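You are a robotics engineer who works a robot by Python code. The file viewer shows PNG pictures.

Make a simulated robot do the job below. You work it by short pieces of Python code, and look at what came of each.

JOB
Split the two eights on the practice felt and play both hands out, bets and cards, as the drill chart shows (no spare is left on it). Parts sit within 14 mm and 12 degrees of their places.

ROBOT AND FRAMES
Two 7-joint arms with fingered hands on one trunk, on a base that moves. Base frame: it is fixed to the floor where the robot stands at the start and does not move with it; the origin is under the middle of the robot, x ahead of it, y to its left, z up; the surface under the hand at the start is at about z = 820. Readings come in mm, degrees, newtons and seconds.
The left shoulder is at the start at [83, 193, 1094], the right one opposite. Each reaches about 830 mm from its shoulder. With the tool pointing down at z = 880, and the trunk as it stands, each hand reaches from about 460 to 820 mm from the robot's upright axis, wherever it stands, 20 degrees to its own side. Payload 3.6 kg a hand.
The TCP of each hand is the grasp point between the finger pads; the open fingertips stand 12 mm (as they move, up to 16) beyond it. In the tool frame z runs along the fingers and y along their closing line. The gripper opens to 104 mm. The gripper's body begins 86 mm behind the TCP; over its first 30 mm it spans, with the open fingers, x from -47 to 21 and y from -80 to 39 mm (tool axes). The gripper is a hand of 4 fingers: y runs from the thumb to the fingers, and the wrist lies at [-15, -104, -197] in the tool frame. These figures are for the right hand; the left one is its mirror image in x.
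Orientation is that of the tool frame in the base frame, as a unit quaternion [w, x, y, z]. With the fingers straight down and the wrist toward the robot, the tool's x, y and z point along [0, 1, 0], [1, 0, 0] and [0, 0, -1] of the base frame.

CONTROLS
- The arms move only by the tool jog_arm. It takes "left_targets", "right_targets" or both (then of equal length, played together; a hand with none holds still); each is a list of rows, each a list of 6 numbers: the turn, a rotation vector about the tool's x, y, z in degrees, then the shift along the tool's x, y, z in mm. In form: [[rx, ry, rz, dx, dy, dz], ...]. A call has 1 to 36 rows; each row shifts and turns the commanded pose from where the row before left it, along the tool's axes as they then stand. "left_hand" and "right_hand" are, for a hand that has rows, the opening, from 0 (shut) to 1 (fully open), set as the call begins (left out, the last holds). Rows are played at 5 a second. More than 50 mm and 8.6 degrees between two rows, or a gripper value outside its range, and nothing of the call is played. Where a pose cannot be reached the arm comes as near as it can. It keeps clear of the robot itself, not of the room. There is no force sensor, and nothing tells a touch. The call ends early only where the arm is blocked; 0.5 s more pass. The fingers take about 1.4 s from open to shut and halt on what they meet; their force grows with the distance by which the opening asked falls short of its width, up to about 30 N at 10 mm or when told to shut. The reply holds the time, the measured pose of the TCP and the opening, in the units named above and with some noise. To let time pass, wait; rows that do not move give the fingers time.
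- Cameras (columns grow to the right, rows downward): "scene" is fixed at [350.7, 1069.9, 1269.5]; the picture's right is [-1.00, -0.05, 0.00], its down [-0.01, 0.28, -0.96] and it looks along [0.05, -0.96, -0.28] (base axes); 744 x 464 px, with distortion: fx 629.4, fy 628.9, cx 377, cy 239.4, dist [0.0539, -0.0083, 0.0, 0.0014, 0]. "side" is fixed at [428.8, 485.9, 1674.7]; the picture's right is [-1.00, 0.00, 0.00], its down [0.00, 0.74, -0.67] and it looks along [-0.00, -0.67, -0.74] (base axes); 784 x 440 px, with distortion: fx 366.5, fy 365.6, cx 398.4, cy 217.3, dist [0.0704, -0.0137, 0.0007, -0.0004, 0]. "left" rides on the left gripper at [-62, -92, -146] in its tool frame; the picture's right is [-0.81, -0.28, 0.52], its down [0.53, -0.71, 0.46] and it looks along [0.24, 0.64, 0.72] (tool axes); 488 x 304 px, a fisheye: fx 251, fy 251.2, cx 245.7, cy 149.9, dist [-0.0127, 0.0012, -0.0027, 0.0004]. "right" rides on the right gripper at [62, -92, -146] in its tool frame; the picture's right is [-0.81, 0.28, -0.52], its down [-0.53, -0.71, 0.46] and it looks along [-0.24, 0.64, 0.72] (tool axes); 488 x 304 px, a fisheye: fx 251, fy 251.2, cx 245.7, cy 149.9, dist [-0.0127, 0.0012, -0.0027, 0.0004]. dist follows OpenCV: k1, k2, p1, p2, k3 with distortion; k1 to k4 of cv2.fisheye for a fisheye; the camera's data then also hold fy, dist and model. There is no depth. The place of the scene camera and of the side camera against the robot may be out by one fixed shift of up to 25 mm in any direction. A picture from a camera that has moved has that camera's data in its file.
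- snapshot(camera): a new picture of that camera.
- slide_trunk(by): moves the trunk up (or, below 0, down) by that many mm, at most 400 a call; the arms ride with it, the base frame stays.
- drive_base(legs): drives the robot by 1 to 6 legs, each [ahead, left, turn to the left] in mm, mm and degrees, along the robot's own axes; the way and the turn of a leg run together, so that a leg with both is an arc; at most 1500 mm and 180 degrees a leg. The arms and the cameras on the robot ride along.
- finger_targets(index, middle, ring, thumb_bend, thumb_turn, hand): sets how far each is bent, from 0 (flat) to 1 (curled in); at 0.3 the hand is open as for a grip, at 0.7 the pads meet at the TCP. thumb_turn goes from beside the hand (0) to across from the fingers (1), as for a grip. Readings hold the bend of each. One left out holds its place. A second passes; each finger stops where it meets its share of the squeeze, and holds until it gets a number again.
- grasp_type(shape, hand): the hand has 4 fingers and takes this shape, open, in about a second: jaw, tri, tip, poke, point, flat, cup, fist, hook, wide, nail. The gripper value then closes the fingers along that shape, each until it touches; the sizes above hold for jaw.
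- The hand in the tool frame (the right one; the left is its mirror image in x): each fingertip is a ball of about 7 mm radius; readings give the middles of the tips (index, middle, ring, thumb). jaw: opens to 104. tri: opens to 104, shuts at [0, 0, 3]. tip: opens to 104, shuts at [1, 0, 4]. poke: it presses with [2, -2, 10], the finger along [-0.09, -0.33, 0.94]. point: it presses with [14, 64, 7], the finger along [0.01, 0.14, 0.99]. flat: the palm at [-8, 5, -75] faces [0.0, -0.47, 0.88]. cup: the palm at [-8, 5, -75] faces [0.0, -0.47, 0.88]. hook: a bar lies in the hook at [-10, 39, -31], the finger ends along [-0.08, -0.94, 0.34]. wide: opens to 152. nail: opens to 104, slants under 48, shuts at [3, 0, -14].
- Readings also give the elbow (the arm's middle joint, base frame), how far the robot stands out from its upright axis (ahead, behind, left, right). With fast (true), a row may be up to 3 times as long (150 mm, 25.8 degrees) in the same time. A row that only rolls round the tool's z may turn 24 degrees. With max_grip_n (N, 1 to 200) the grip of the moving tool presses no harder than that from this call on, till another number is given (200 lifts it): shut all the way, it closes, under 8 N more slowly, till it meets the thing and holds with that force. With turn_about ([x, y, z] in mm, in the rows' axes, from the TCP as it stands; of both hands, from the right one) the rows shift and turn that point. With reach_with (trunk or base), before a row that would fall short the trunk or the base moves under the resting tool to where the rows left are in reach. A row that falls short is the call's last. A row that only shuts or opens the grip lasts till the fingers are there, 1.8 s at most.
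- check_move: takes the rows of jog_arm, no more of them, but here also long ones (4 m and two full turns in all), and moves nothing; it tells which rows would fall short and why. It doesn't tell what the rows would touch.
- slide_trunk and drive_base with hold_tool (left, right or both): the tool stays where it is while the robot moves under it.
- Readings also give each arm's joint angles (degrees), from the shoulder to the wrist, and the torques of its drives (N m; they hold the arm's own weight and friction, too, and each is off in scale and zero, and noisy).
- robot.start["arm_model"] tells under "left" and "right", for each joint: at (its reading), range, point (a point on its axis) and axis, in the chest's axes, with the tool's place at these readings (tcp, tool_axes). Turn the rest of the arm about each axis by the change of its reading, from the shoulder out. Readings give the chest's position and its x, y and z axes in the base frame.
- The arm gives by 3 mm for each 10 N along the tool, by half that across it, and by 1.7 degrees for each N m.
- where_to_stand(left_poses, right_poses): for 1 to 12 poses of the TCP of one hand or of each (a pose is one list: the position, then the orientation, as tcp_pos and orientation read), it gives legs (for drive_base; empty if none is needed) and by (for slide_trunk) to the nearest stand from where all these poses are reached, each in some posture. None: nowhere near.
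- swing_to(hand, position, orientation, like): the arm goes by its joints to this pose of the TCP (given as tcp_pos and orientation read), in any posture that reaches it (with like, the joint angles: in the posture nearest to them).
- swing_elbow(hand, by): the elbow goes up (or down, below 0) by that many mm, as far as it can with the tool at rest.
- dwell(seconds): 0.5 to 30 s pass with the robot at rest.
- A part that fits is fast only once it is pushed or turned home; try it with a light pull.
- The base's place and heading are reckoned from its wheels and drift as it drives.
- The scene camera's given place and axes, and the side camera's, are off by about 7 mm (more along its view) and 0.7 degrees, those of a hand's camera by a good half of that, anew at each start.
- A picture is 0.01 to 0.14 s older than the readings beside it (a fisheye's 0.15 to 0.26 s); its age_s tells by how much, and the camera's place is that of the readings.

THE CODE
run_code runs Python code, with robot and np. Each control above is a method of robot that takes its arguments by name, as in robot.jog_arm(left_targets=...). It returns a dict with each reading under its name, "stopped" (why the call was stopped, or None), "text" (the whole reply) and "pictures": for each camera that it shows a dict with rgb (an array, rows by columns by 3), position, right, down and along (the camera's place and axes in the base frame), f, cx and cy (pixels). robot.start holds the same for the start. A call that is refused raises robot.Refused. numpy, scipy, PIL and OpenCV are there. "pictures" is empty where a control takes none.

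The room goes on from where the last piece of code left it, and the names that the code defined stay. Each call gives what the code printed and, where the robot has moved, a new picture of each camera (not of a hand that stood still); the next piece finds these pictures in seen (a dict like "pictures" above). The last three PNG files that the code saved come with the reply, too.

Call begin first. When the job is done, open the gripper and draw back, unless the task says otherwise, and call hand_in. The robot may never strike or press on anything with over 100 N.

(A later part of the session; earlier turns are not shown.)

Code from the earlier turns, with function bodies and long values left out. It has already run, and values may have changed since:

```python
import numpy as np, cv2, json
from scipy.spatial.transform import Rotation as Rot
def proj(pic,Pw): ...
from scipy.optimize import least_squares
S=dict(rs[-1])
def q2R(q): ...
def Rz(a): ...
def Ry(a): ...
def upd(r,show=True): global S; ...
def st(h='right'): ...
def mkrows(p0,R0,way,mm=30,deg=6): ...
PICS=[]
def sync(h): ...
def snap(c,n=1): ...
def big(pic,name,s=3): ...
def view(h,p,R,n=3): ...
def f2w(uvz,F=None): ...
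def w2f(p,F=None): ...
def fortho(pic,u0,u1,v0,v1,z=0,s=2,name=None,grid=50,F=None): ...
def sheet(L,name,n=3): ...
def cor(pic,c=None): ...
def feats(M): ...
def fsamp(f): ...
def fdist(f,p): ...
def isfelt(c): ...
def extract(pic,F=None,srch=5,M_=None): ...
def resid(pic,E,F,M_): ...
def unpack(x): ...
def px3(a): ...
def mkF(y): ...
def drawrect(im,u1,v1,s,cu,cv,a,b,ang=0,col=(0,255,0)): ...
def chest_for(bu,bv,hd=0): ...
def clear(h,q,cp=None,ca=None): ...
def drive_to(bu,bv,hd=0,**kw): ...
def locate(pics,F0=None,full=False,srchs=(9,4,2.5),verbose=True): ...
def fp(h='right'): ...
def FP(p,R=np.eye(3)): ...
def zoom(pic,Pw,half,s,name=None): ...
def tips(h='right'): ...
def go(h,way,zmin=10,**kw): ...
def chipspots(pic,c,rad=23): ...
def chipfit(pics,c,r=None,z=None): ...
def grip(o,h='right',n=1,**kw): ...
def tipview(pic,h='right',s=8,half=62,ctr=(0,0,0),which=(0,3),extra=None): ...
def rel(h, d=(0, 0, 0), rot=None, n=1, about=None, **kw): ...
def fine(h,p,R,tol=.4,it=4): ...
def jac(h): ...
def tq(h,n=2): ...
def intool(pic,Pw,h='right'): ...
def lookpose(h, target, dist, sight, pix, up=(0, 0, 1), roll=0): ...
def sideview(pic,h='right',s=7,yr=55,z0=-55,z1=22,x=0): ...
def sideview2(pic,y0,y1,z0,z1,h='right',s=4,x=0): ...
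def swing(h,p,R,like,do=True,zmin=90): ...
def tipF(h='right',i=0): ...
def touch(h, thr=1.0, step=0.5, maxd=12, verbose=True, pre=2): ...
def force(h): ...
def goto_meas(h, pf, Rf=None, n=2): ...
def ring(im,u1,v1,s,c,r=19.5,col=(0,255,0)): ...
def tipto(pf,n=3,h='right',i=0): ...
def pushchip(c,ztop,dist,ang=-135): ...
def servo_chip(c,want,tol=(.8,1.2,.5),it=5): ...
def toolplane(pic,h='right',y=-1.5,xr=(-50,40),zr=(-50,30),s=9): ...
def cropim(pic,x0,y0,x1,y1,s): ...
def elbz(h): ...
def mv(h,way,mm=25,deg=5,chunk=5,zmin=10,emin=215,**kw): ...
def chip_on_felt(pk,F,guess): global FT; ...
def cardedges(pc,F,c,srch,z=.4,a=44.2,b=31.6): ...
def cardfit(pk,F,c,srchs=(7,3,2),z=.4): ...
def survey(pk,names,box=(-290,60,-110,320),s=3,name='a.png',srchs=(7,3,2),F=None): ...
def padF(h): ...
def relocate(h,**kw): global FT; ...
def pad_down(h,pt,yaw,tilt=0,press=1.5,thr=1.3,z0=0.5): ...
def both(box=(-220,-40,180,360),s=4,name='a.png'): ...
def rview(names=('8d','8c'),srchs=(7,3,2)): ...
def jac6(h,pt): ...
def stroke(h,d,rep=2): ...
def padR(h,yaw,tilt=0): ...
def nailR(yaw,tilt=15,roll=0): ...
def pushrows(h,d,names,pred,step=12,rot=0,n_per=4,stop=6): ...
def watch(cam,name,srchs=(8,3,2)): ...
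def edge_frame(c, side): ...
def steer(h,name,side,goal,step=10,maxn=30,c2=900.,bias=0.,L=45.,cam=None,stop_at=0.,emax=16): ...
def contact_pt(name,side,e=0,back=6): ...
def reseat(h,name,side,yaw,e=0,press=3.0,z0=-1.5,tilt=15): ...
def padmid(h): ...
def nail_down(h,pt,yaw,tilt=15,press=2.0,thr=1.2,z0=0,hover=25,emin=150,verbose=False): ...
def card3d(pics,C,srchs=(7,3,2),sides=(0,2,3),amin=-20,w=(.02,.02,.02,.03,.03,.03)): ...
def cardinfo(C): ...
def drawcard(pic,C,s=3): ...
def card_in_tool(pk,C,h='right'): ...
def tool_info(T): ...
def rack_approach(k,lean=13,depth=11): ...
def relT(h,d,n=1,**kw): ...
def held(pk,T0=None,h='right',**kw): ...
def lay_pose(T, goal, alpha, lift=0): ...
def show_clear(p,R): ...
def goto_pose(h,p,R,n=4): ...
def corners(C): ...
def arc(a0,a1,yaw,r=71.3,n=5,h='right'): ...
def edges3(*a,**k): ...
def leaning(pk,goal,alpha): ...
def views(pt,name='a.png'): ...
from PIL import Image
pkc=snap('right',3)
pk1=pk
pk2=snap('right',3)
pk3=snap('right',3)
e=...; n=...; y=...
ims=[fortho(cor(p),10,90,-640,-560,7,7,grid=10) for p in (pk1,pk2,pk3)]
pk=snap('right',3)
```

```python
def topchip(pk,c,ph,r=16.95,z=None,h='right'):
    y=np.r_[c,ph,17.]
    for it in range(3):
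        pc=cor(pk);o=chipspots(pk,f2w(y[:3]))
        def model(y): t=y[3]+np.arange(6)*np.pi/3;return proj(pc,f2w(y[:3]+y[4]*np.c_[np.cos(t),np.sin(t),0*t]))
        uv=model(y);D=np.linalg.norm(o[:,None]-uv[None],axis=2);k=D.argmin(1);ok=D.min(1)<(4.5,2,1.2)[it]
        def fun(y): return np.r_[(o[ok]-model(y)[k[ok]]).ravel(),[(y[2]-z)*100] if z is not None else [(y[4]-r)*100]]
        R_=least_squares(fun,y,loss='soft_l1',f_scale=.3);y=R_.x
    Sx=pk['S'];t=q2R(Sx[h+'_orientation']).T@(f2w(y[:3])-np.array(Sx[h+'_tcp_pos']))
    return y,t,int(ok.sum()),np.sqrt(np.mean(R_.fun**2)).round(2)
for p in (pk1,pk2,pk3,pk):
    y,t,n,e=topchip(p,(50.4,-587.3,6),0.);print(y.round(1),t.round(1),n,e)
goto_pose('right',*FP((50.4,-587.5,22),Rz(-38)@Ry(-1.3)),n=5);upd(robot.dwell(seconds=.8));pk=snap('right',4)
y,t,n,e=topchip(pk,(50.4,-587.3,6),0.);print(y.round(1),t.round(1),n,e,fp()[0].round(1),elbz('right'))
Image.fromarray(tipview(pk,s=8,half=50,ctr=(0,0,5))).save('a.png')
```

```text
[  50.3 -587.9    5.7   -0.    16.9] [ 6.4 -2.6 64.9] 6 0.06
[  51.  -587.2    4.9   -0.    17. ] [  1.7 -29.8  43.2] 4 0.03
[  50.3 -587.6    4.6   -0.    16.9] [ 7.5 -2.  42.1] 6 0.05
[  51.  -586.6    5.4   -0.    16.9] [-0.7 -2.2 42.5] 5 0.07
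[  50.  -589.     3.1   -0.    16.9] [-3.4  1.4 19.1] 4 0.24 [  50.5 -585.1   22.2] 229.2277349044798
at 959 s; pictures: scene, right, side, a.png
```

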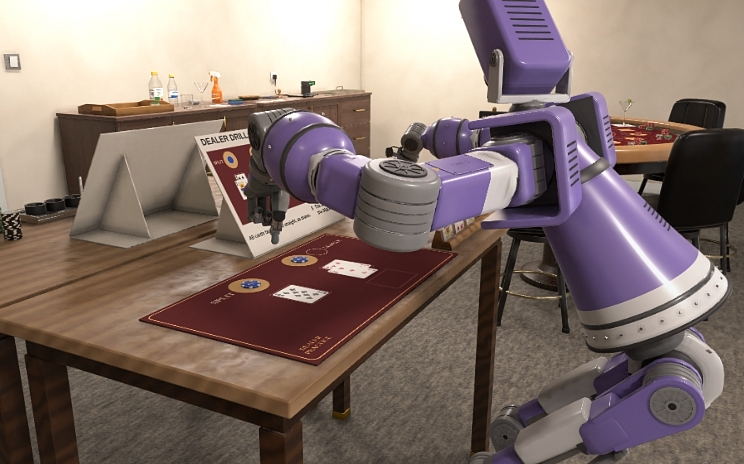

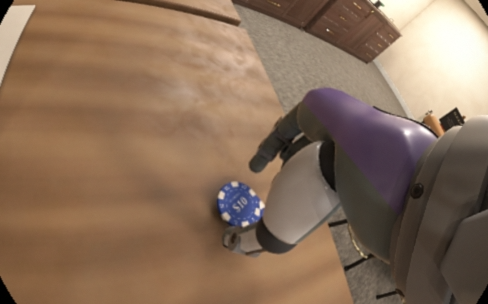

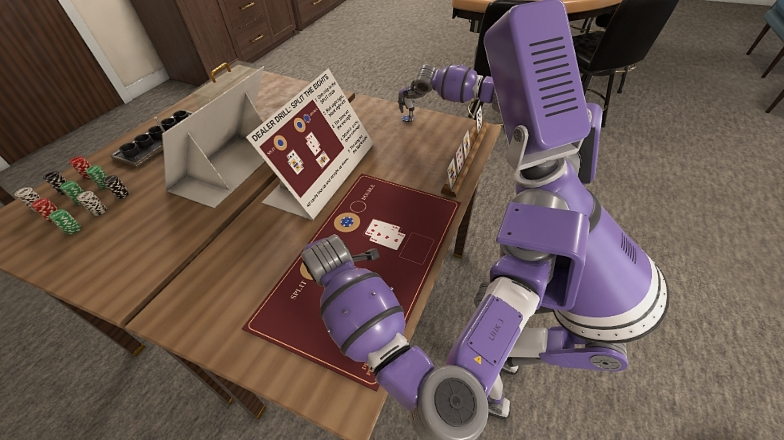

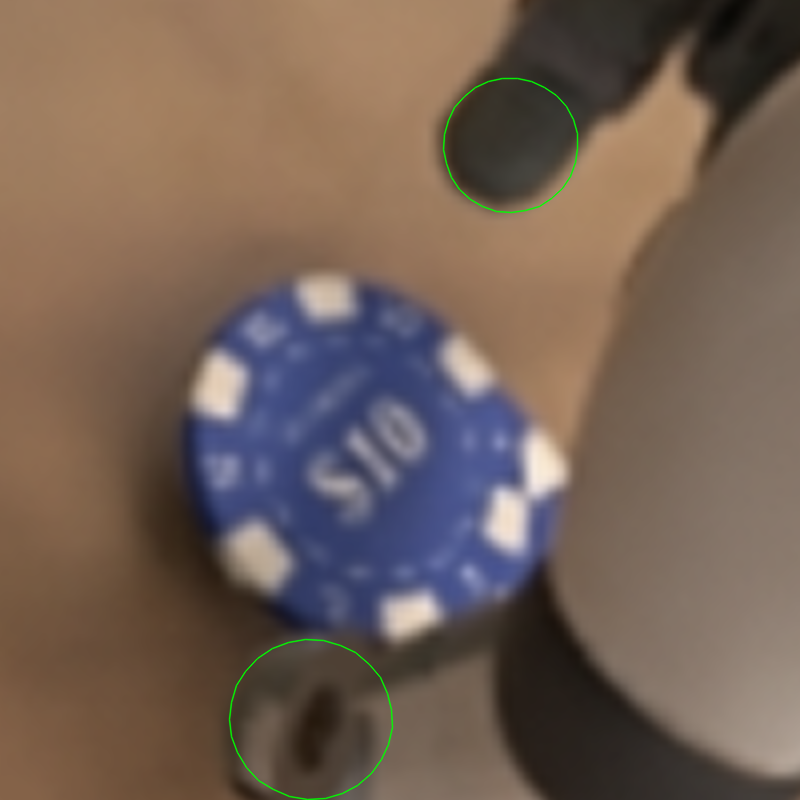

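```python
def meanpose(h='right',n=4):
    ps=[];ts=[];Rs=[]
    for _ in range(n):
        r=robot.snapshot(camera='side') if False else upd(robot.dwell(seconds=.5))
        ps.append(S[h+'_tcp_pos']);ts.append(S[h+'_fingertips']);Rs.append(q2R(S[h+'_orientation']))
    R=Rot.from_matrix(np.array(Rs)).mean().as_matrix();p=np.mean(ps,0);t=np.mean(ts,0)
    return w2f(p),w2f(p+t@R.T)[[0,3]]
y,t,n,e=topchip(pk,(50.4,-587.3,5.2),0.,z=5.2);print(y.round(1),t.round(1),n,e)
rel('right',(0.3,-2.4,-8),n=6);print(*[a.round(1).tolist() for a in meanpose()])
pk=snap('right',4);y,t,n,e=topchip(pk,(50.4,-587.3,5.2),0.,z=5.2);print(y.round(1),t.round(1),n,e)
im1=tipview(pk,s=8,half=50,ctr=(0,0,5))
touch('right',thr=1.2,maxd=7.5);print(*[a.round(1).tolist() for a in meanpose()])
pk=snap('right',4);y,t,n,e=topchip(pk,(50.4,-587.3,5.2),0.,z=5.2);print(y.round(1),t.round(1),n,e)
sheet([im1,tipview(pk,s=8,half=50,ctr=(0,0,5))],'a.png',2)
```

```text
[  49.5 -587.5    5.2   -0.    16.7] [-2.5  0.2 17. ] 4 0.23
[51.9, -590.4, 12.7] [[77.7, -611.6, 9.5], [25.3, -570.1, 8.9]]
[ 5.100e+01 -5.867e+02  5.200e+00 -1.000e-01  1.680e+01] [ 2.5 -3.1  7.4] 4 0.26
[(9.5, 10.2, 0.4), (9.0, 10.2, 0.3), (8.5, 10.8, 0.4), (8.0, 9.0, 0.5), (7.5, 9.0, 0.2), (7.0, 8.5, 1.1), (6.5, 7.7, 1.6)]
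[50.8, -589.5, 8.4] [[76.7, -610.6, 5.1], [23.7, -568.3, 5.2]]
[  49.5 -586.5    5.2   -0.    16.3] [ 1.6 -2.9  2.8] 5 0.15
at 971 s; pictures: scene, right, side, a.png
```

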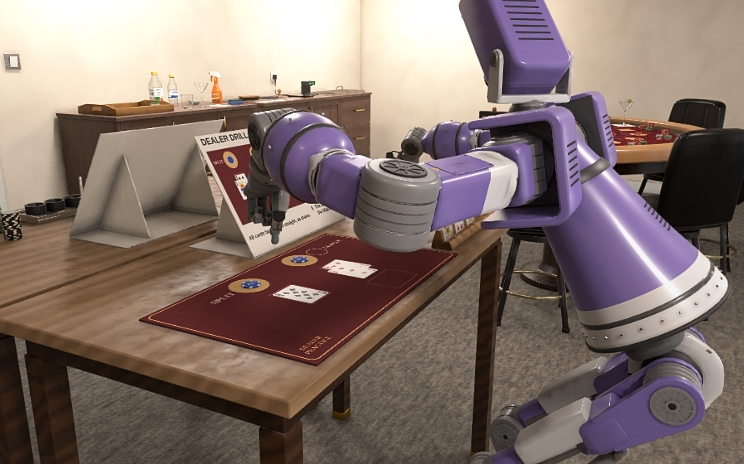

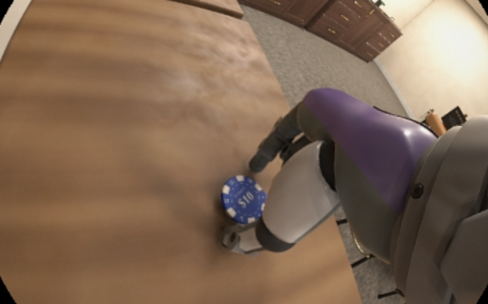

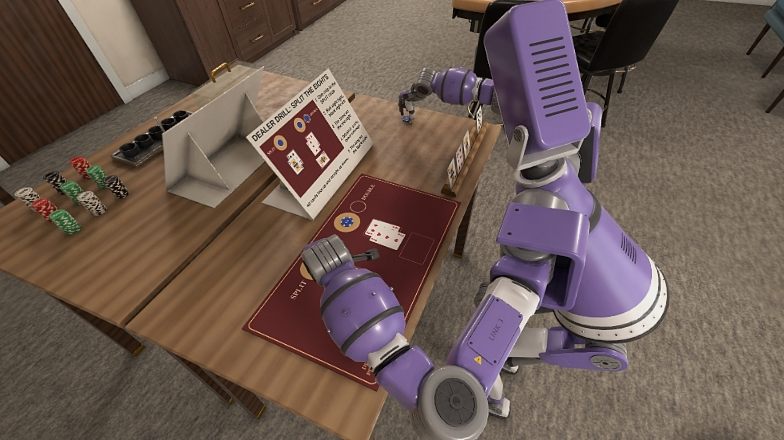

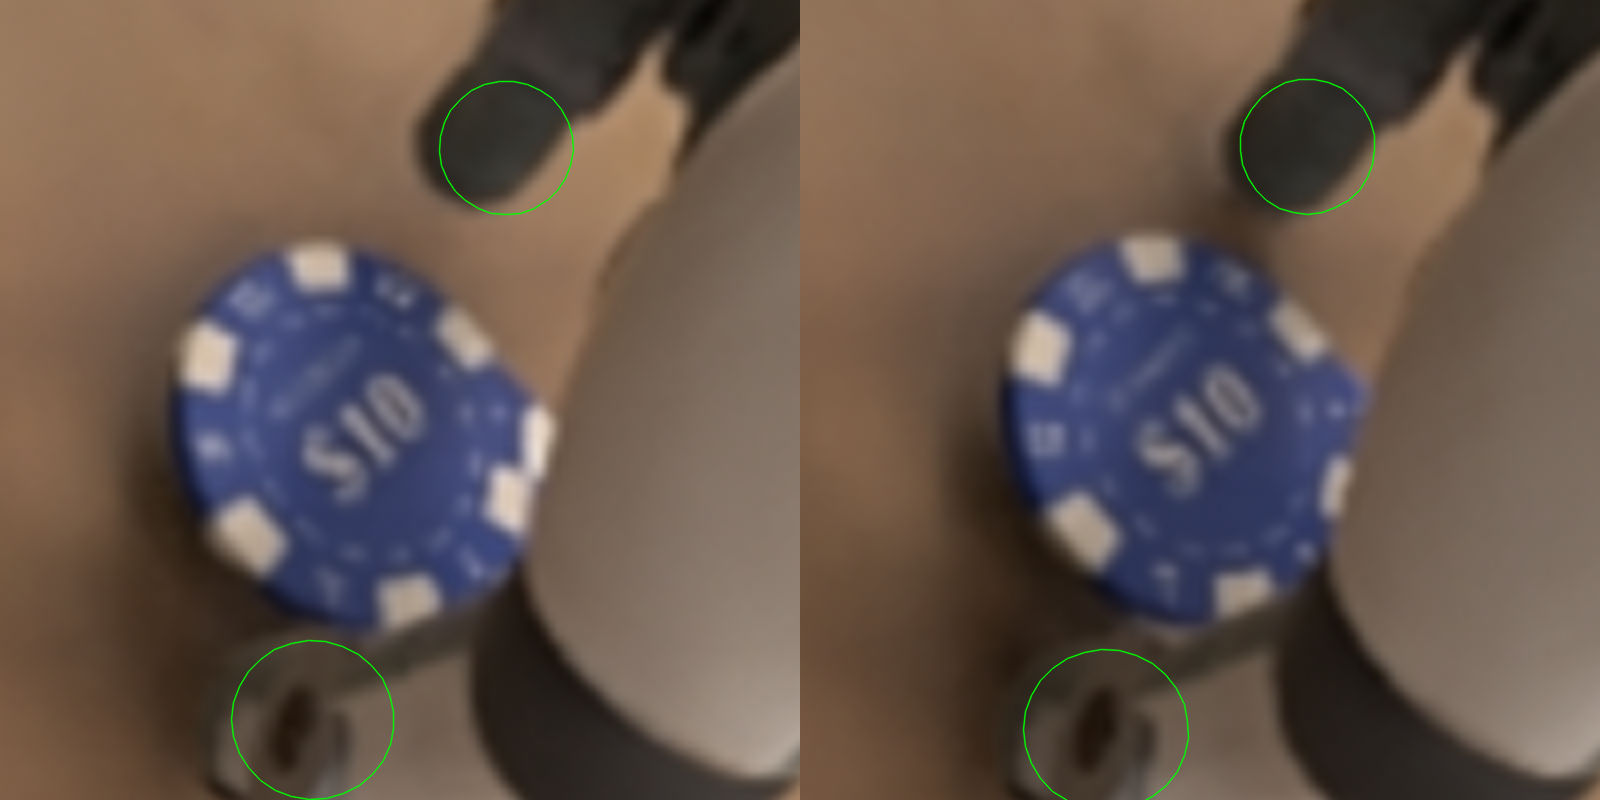

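```python
Ts=[];Rs=[]
for p in PICS[-150:]:
    if p['cam']!='right': continue
    Sx=p['S'];R=q2R(Sx['right_orientation']);t=R.T@(np.array(p['position'])-np.array(Sx['right_tcp_pos']));Rc=R.T@np.array([p['right'],p['down'],p['along']]).T
    if np.linalg.norm(t-[62,-92,-146])<12: Ts.append(t);Rs.append(Rc)
Ts=np.array(Ts);print(len(Ts),Ts.mean(0).round(2),Ts.std(0).round(2))
CT={'right':(np.median(Ts,0),Rot.from_matrix(np.array(Rs)).mean().as_matrix())}
def toolpic(pk,h='right'):
    p=dict(pk);Sx=p['S'];R=q2R(Sx[h+'_orientation']);t,Rc=CT[h];p['position']=np.array(Sx[h+'_tcp_pos'])+R@t;M=R@Rc
    p['right'],p['down'],p['along']=M[:,0],M[:,1],M[:,2];return p
for p in [pk1,pk2,pk3]+PICS[-4:]:
    y,t,n,e=topchip(toolpic(p),(50.4,-587.3,5.2),0.);print(y.round(1),t.round(1),n,e)
Image.fromarray(tipview(toolpic(pk),s=8,half=50,ctr=(0,0,5))).save('a.png')
```

```text
92 [  62.07  -92.07 -147.05] [0.62 0.74 0.77]
[  49.8 -587.3    4.2   -0.    17. ] [ 6.5 -3.4 66.5] 6 0.06
[  48.6 -586.9    5.9   -0.    17. ] [  0.2 -31.6  42.2] 4 0.02
[  48.8 -587.     5.4   -0.    17. ] [ 6.8 -3.5 41.3] 6 0.05
[  49.4 -587.4    6.1   -0.    16.9] [-2.4 -3.  41.8] 5 0.07
[  49.3 -587.9    3.2   -0.    17. ] [-2.9  0.2 19. ] 4 0.24
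[ 5.010e+01 -5.888e+02  4.300e+00 -1.000e-01  1.700e+01] [ 0.2 -2.6  8.3] 4 0.27
[  50.3 -590.4    0.8   -0.    17. ] [-1.   0.   7.3] 5 0.15
at 971 s; pictures: a.png
```

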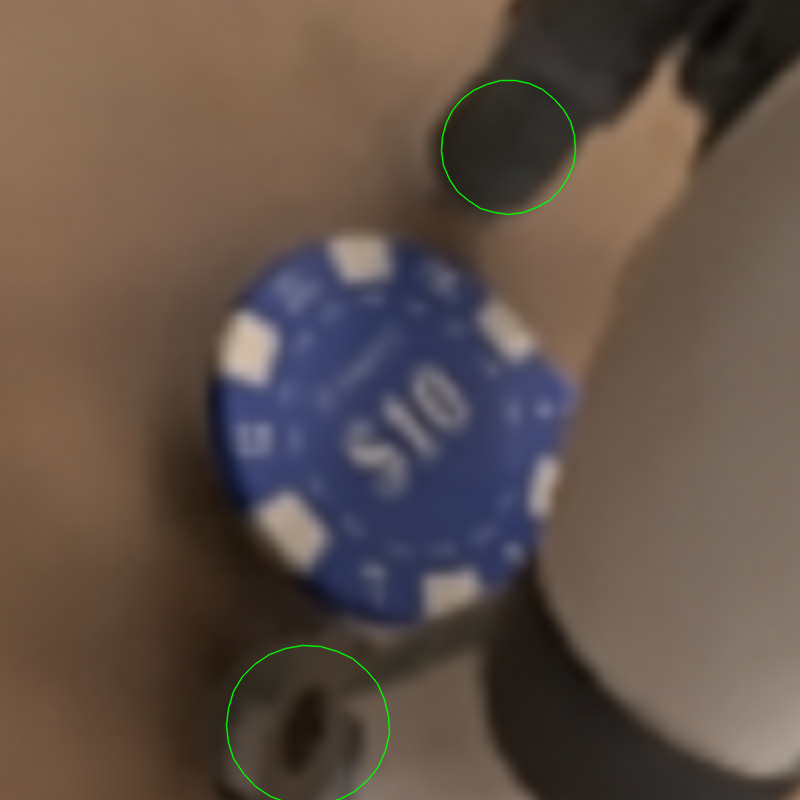

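```python
def chip_tool(pk,tz=2.3,c0=(0,0),ph=None,h='right',use=None):
    p=toolpic(pk,h);Sx=p['S'];R=q2R(Sx[h+'_orientation']);c=w2f(np.array(Sx[h+'_tcp_pos'])+R@np.array([c0[0],c0[1],tz]))
    y,t,n,e=topchip(p,c,0. if ph is None else ph,z=c[2]);return t.round(1),y[3:].round(2),n,e
print(chip_tool(pk,c0=(1.5,-3)))
rel('right',(0,0,1.3));relT('right',(0.3,-2.5,0),n=2);print(*[a.round(1).tolist() for a in meanpose(n=3)],force('right'))
pk=snap('right',4);print(chip_tool(pk));im1=tipview(toolpic(pk),s=8,half=45,ctr=(0,0,5))
grip(0.42,n=5,max_grip_n=3);upd(robot.dwell(seconds=.5))
pk=snap('right',4);print(chip_tool(pk),force('right'));im2=tipview(toolpic(pk),s=8,half=45,ctr=(0,0,5))
sheet([im1,im2],'a.png',2)
```

```text
(array([ 1.1, -3. ,  2.3]), array([-0.03, 16.41]), 5, np.float64(0.15))
[49.8, -588.1, 8.6] [[75.6, -609.3, 5.3], [22.3, -568.1, 4.8]] 0.1
(array([-0.2, -1.4,  2.3]), array([-0.05, 16.8 ]), 5, np.float64(0.24))
grip 0.42 43.6 [0.53, 0.93, 0.95, 0.53, 1.0] [0.0, 28.8, 4.7] [0.4, -29.6, 2.9]
(array([-0.1, -1.4,  2.3]), array([-0.05, 16.75]), 4, np.float64(0.24)) 0.0
at 976 s; pictures: scene, right, side, a.png
```

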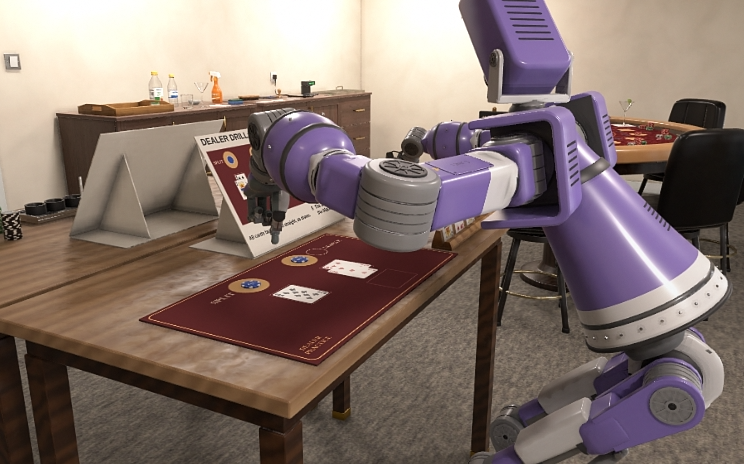

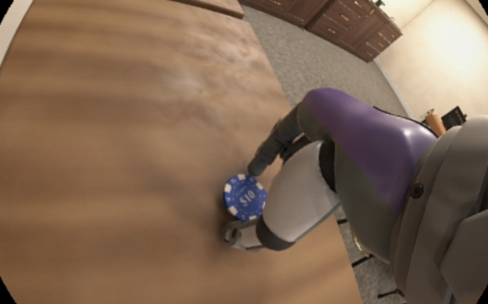

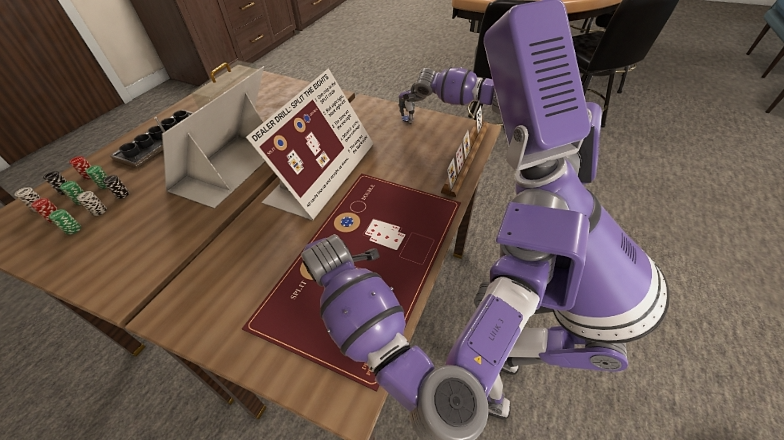

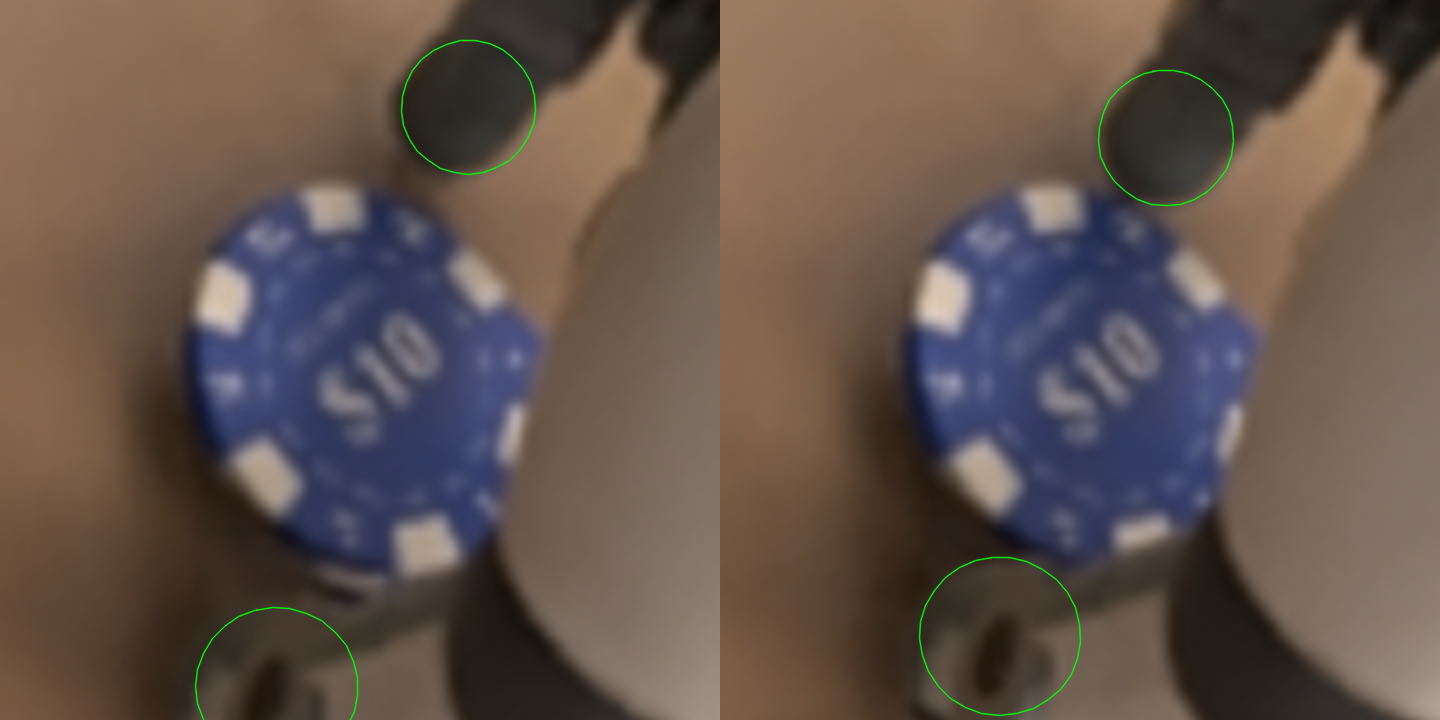

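```python
grip(0.335,n=8,max_grip_n=3);upd(robot.dwell(seconds=.5));print(S['right_opening'])
pk=snap('right',4);print(chip_tool(pk),force('right'));im1=tipview(toolpic(pk),s=8,half=45,ctr=(0,0,5))
rel('right',(0,0,6),n=6);upd(robot.dwell(seconds=.5));print(S['right_opening'],fp()[0].round(1))
pk=snap('right',4);im2=tipview(toolpic(pk),s=8,half=45,ctr=(0,0,5))
sheet([im1,im2],'a.png',2)
print(chip_tool(pk))
```

```text
grip 0.335 35.7 [0.56, 0.96, 0.98, 0.56, 1.0] [-0.1, 25.2, 3.8] [-0.7, -25.0, 2.4]
33.7
(array([-0.2, -1.6,  2.3]), array([-0.06, 16.6 ]), 4, np.float64(0.39)) 0.0
33.9 [  51.1 -586.6   14.7]
(array([ 0.3, -1.7,  2.3]), array([-0.05, 16.38]), 4, np.float64(0.35))
at 981 s; pictures: scene, right, side, a.png
```

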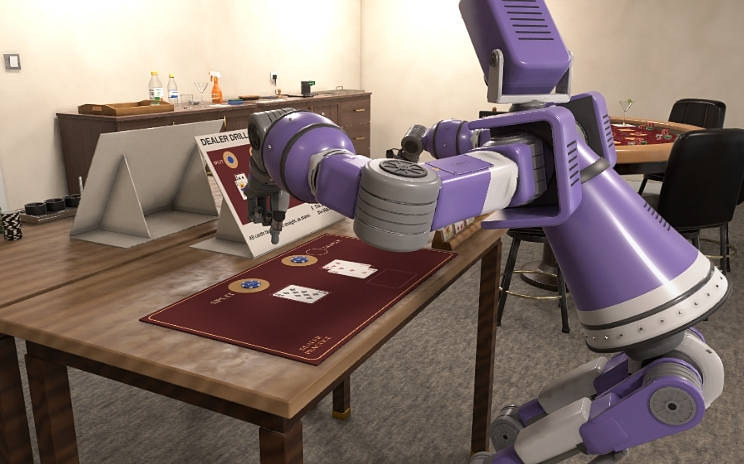

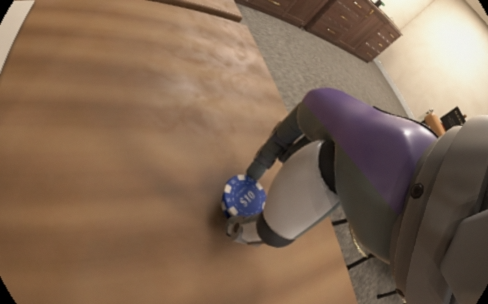

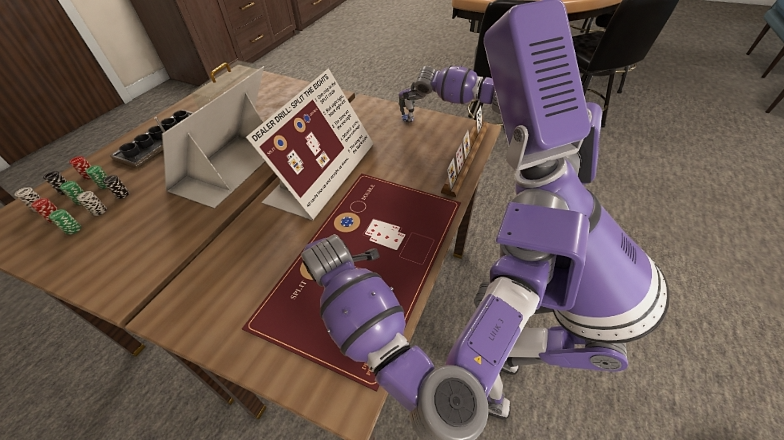

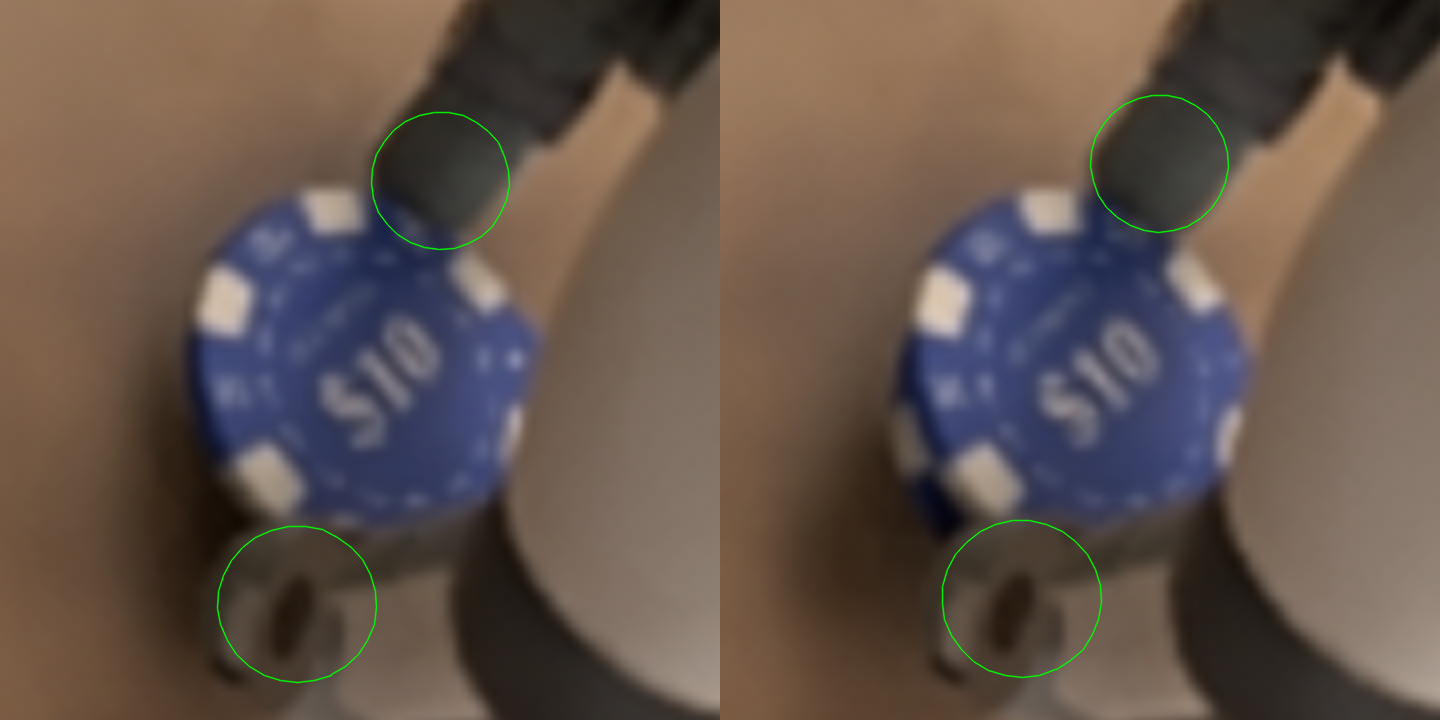

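```python
rel('right',(0,0,6),n=5);rel('right',(-20,60,0),n=14);upd(robot.dwell(seconds=.5));print(S['right_opening'],fp()[0].round(1),elbz('right'))
pk=snap('right',4);im1=tipview(toolpic(pk),s=8,half=45,ctr=(0,0,5));print(chip_tool(pk))
ps=snap('side',3);im2=zoom(ps,f2w((40,-560,5)),30,12)[0]
sheet([im1,im2],'a.png',2)
```

```text
33.2 [  28.4 -525.9   21. ] 228.62624308549374
(array([ 0. , -0. ,  2.3]), array([ 0., 17.]), 0, np.float64(0.0))
at 986 s; pictures: scene, right, side, a.png
```

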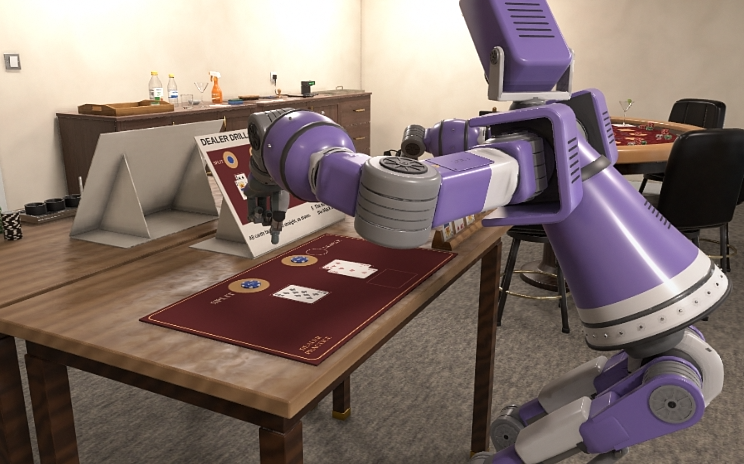

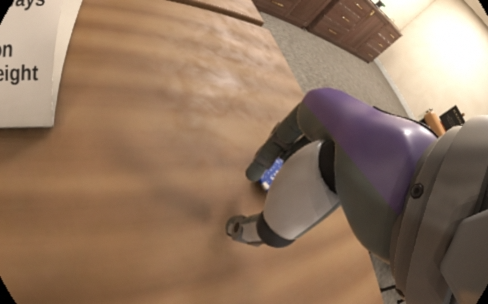

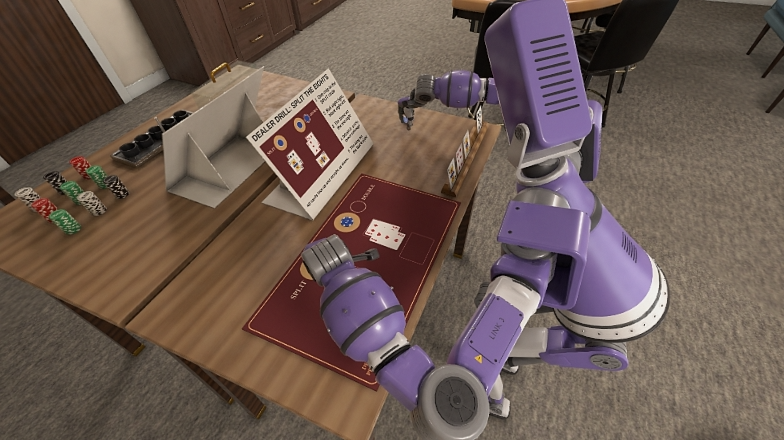

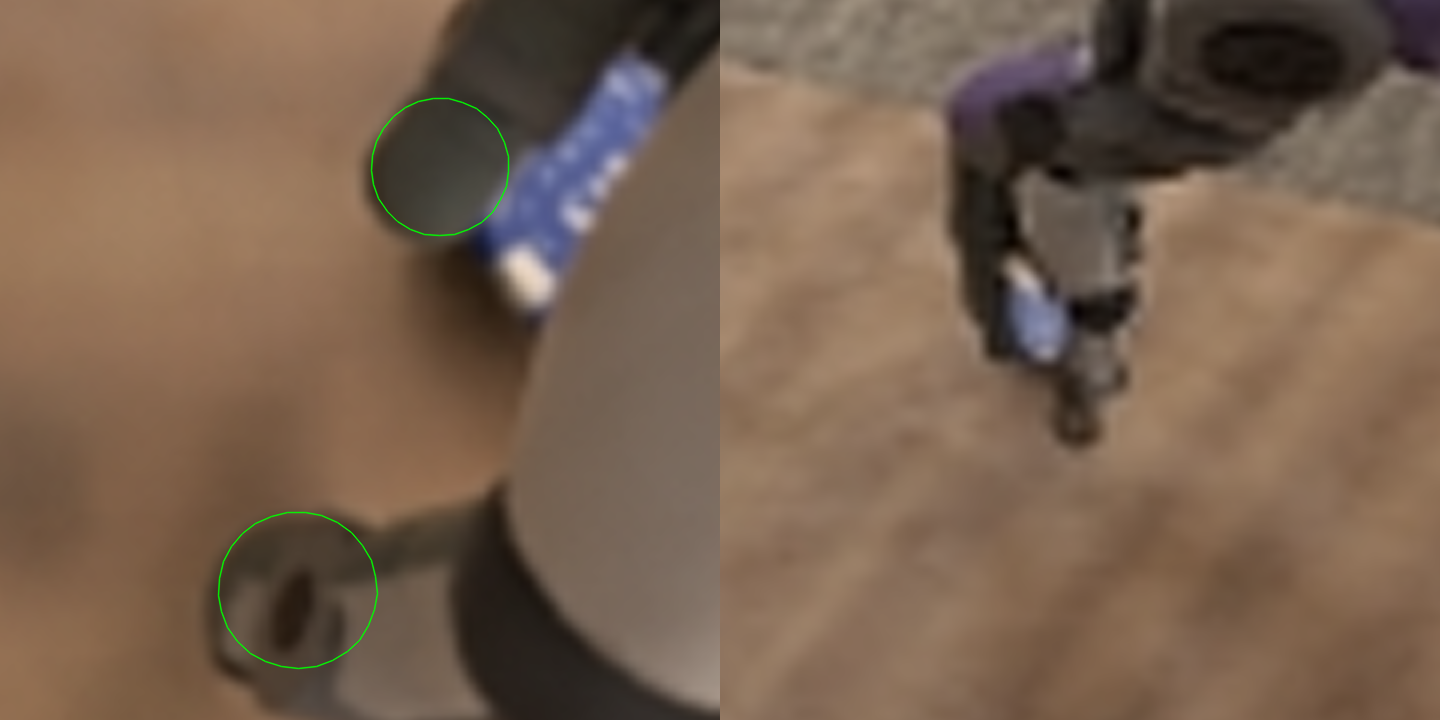

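```python
rel('right',(0,0,22),n=2);grip(1.0,n=6,max_grip_n=3)
mv('right',FP((42,-592,45),Rz(-38)@Ry(-1.3)));upd(robot.dwell(seconds=.8));pk3=snap('right',4)
Image.fromarray(fortho(cor(pk3),0,100,-650,-550,5.5,8,grid=10)).save('a.png')
```

```text
grip 1.0 91.1 [0.31, 0.93, 0.95, 0.35, 0.98] [0.0, 59.1, 2.0] [-0.1, -58.9, 0.6]
right err [ 2.1 -0.3  2.2] [ 0.2 -0.   0.3] q [111.0, 63.6, -75.6, 65.2, 57.9, -61.8, 44.8] elb [-341. -514.  240.]
at 996 s; pictures: scene, right, side, a.png
```

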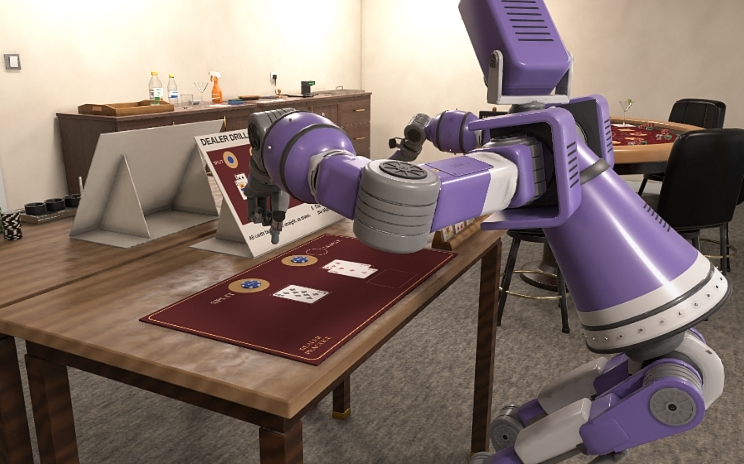

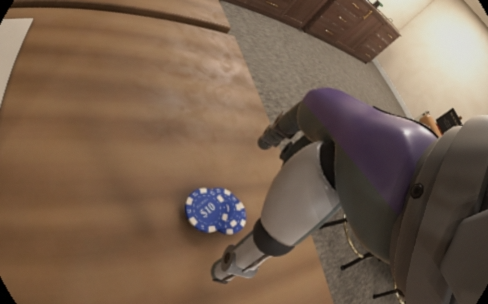

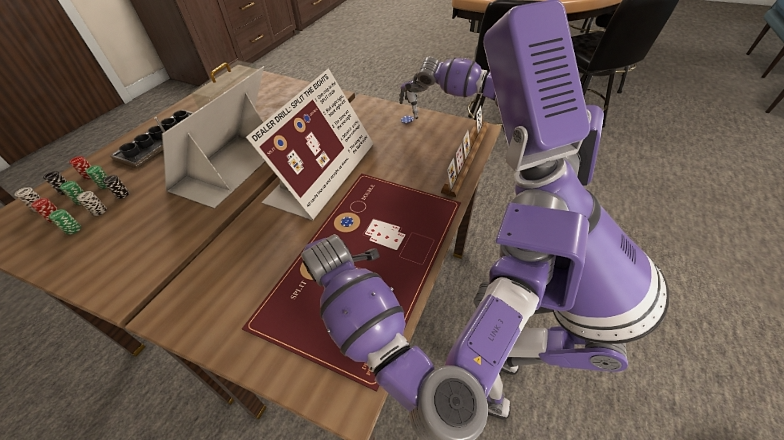

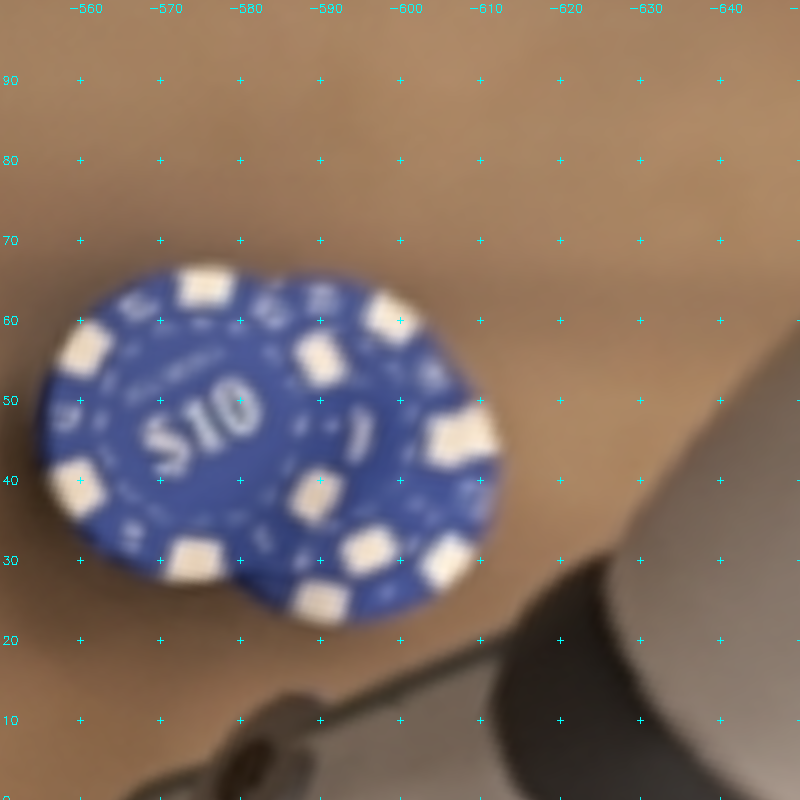

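```python
y,t,n,e=topchip(toolpic(pk3),(47.2,-575,5.5),0.);print(y.round(1),t.round(1),n,e)
mv('right',FP((20,-520,60),Rz(-10)))
upd(robot.grasp_type(shape='nail',hand='right'))
ims=[]
for o in (0.55,0.46,0.39,0.32,0.25,0.15):
    grip(o,n=7,max_grip_n=5)
    t=np.mean([upd(robot.dwell(seconds=.5))['right_fingertips'] for _ in range(3)],0);print('   ',S['right_opening'],t[[0,3]].round(1).tolist())
    ims.append(tipview(toolpic(snap('right',4)),s=5,half=56,ctr=(0,0,0)))
sheet(ims,'a.png',3)
```

```text
[  47.3 -574.7    5.3   -0.    17. ] [14.5 -8.2 40.5] 6 0.05
right err [2.3 2.3 3.4] [ 0.1 -0.2  0.3] q [108.8, 70.6, -72.1, 80.3, 71.8, -58.5, 21.9] elb [-374. -531.  246.]
grip 0.55 57.2 [0.52, 0.93, 0.95, 0.38, 1.0] [0.2, 35.6, -6.7] [-0.1, -37.8, -7.4]
    57.2 [[0.2, 35.6, -6.7], [-0.1, -37.8, -7.4]]
grip 0.46 49.1 [0.6, 0.93, 0.95, 0.39, 1.0] [0.7, 29.8, -13.7] [1.8, -31.4, -13.8]
    49.1 [[0.7, 29.8, -13.7], [1.8, -31.4, -13.8]]
grip 0.39 40.8 [0.63, 0.93, 0.95, 0.43, 1.0] [0.8, 28.0, -13.0] [1.5, -28.1, -14.8]
    40.8 [[0.8, 28.0, -13.0], [1.5, -28.1, -14.8]]
grip 0.32 33.8 [0.69, 0.93, 0.95, 0.49, 1.0] [2.3, 24.0, -14.0] [1.9, -24.7, -15.0]
    33.8 [[2.3, 24.0, -14.0], [1.9, -24.7, -15.0]]
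grip 0.25 25.7 [0.71, 0.93, 0.95, 0.5, 1.0] [1.4, 21.0, -12.7] [2.8, -21.0, -15.3]
    25.7 [[1.4, 21.0, -12.7], [2.8, -21.0, -15.3]]
grip 0.15 16.9 [0.73, 0.93, 0.95, 0.5, 1.0] [3.3, 16.2, -13.9] [3.0, -16.2, -14.9]
    16.9 [[3.3, 16.2, -13.9], [3.0, -16.2, -14.9]]
at 1023 s; pictures: scene, right, side, a.png
```

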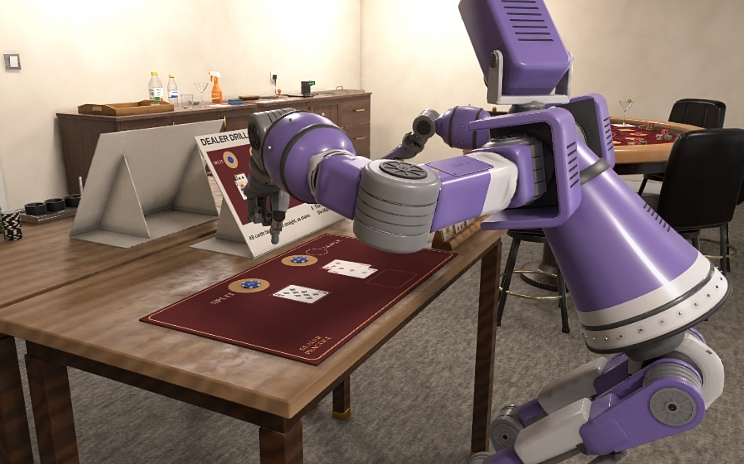

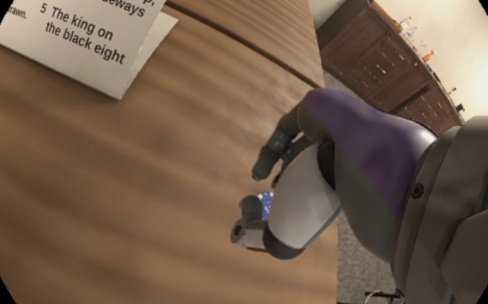

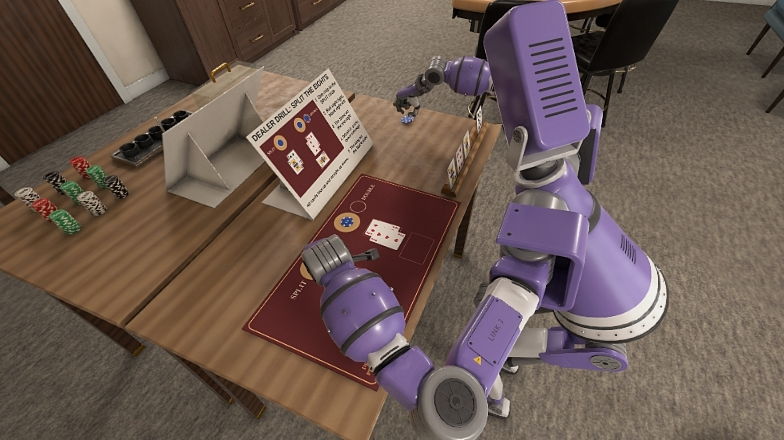

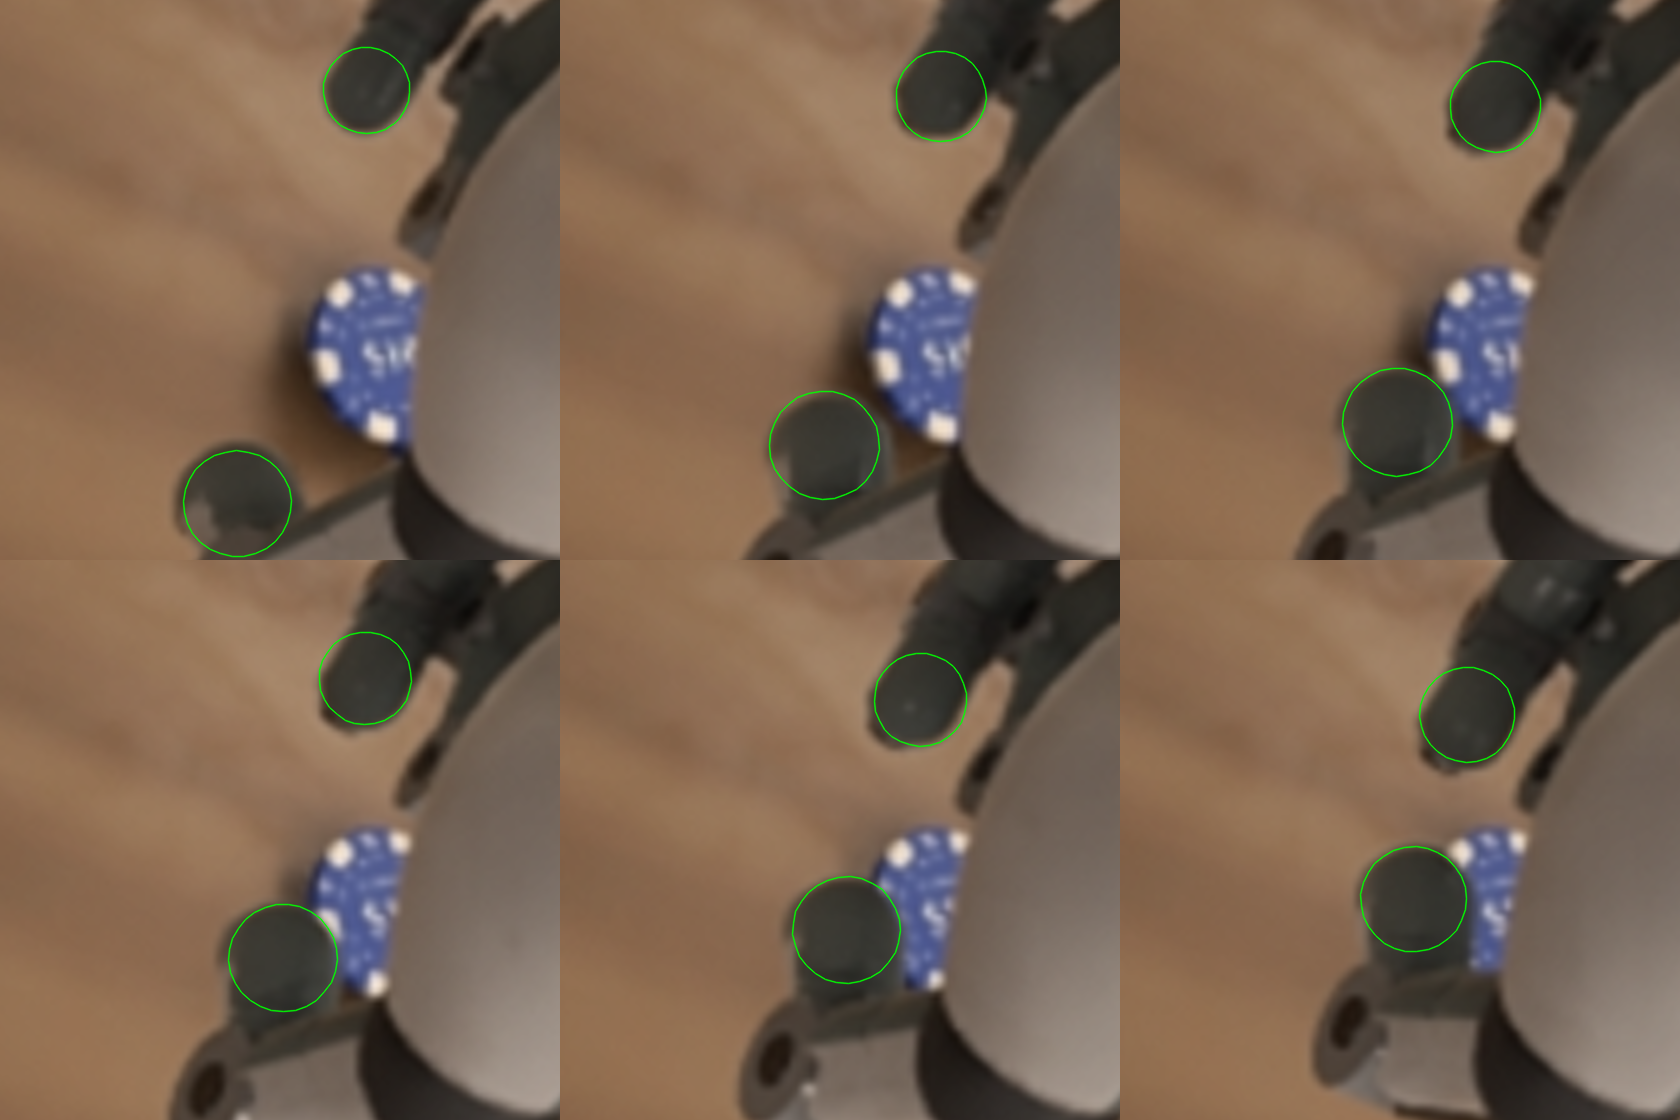

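```python
grip(0.47,n=7,max_grip_n=5)
Rn=Rz(0)@Ry(-1.3);off=np.array([1.6,-0.3,-14.])
def chip_pose(c,zball,Rf=None):
    R=FP((0,0,0),Rn if Rf is None else Rf)[1];return f2w((c[0],c[1],zball))-R@off,R
mv('right',chip_pose((47.3,-574.7),45));upd(robot.dwell(seconds=.6))
goto_pose('right',*chip_pose((47.3,-574.7),24),n=5);print(*[a.round(1).tolist() for a in meanpose(n=3)],elbz('right').round())
pk=snap('right',4);y,t,n,e=topchip(toolpic(pk),(47.3,-574.7,5.3),0.);print(y.round(1),t.round(1),n,e)
Image.fromarray(tipview(toolpic(pk),s=8,half=56,ctr=(0,0,-5))).save('a.png')
```

```text
grip 0.47 49.0 [0.59, 0.93, 0.95, 0.38, 1.0] [1.0, 32.1, -13.4] [0.7, -32.5, -14.3]
right err [ 0.4 -1.1  2.2] [ 0.4 -0.   0.2] q [105.9, 62.0, -67.6, 52.2, 88.7, -53.4, -14.8] elb [-337. -507.  229.]
[48.8, -572.7, 11.3] [[80.5, -571.6, 25.5], [15.9, -572.1, 24.7]] 223.0
[  47.  -574.8    5.6   -0.    16.9] [-2.  -1.9  5.6] 3 0.03
at 1030 s; pictures: scene, right, side, a.png
```

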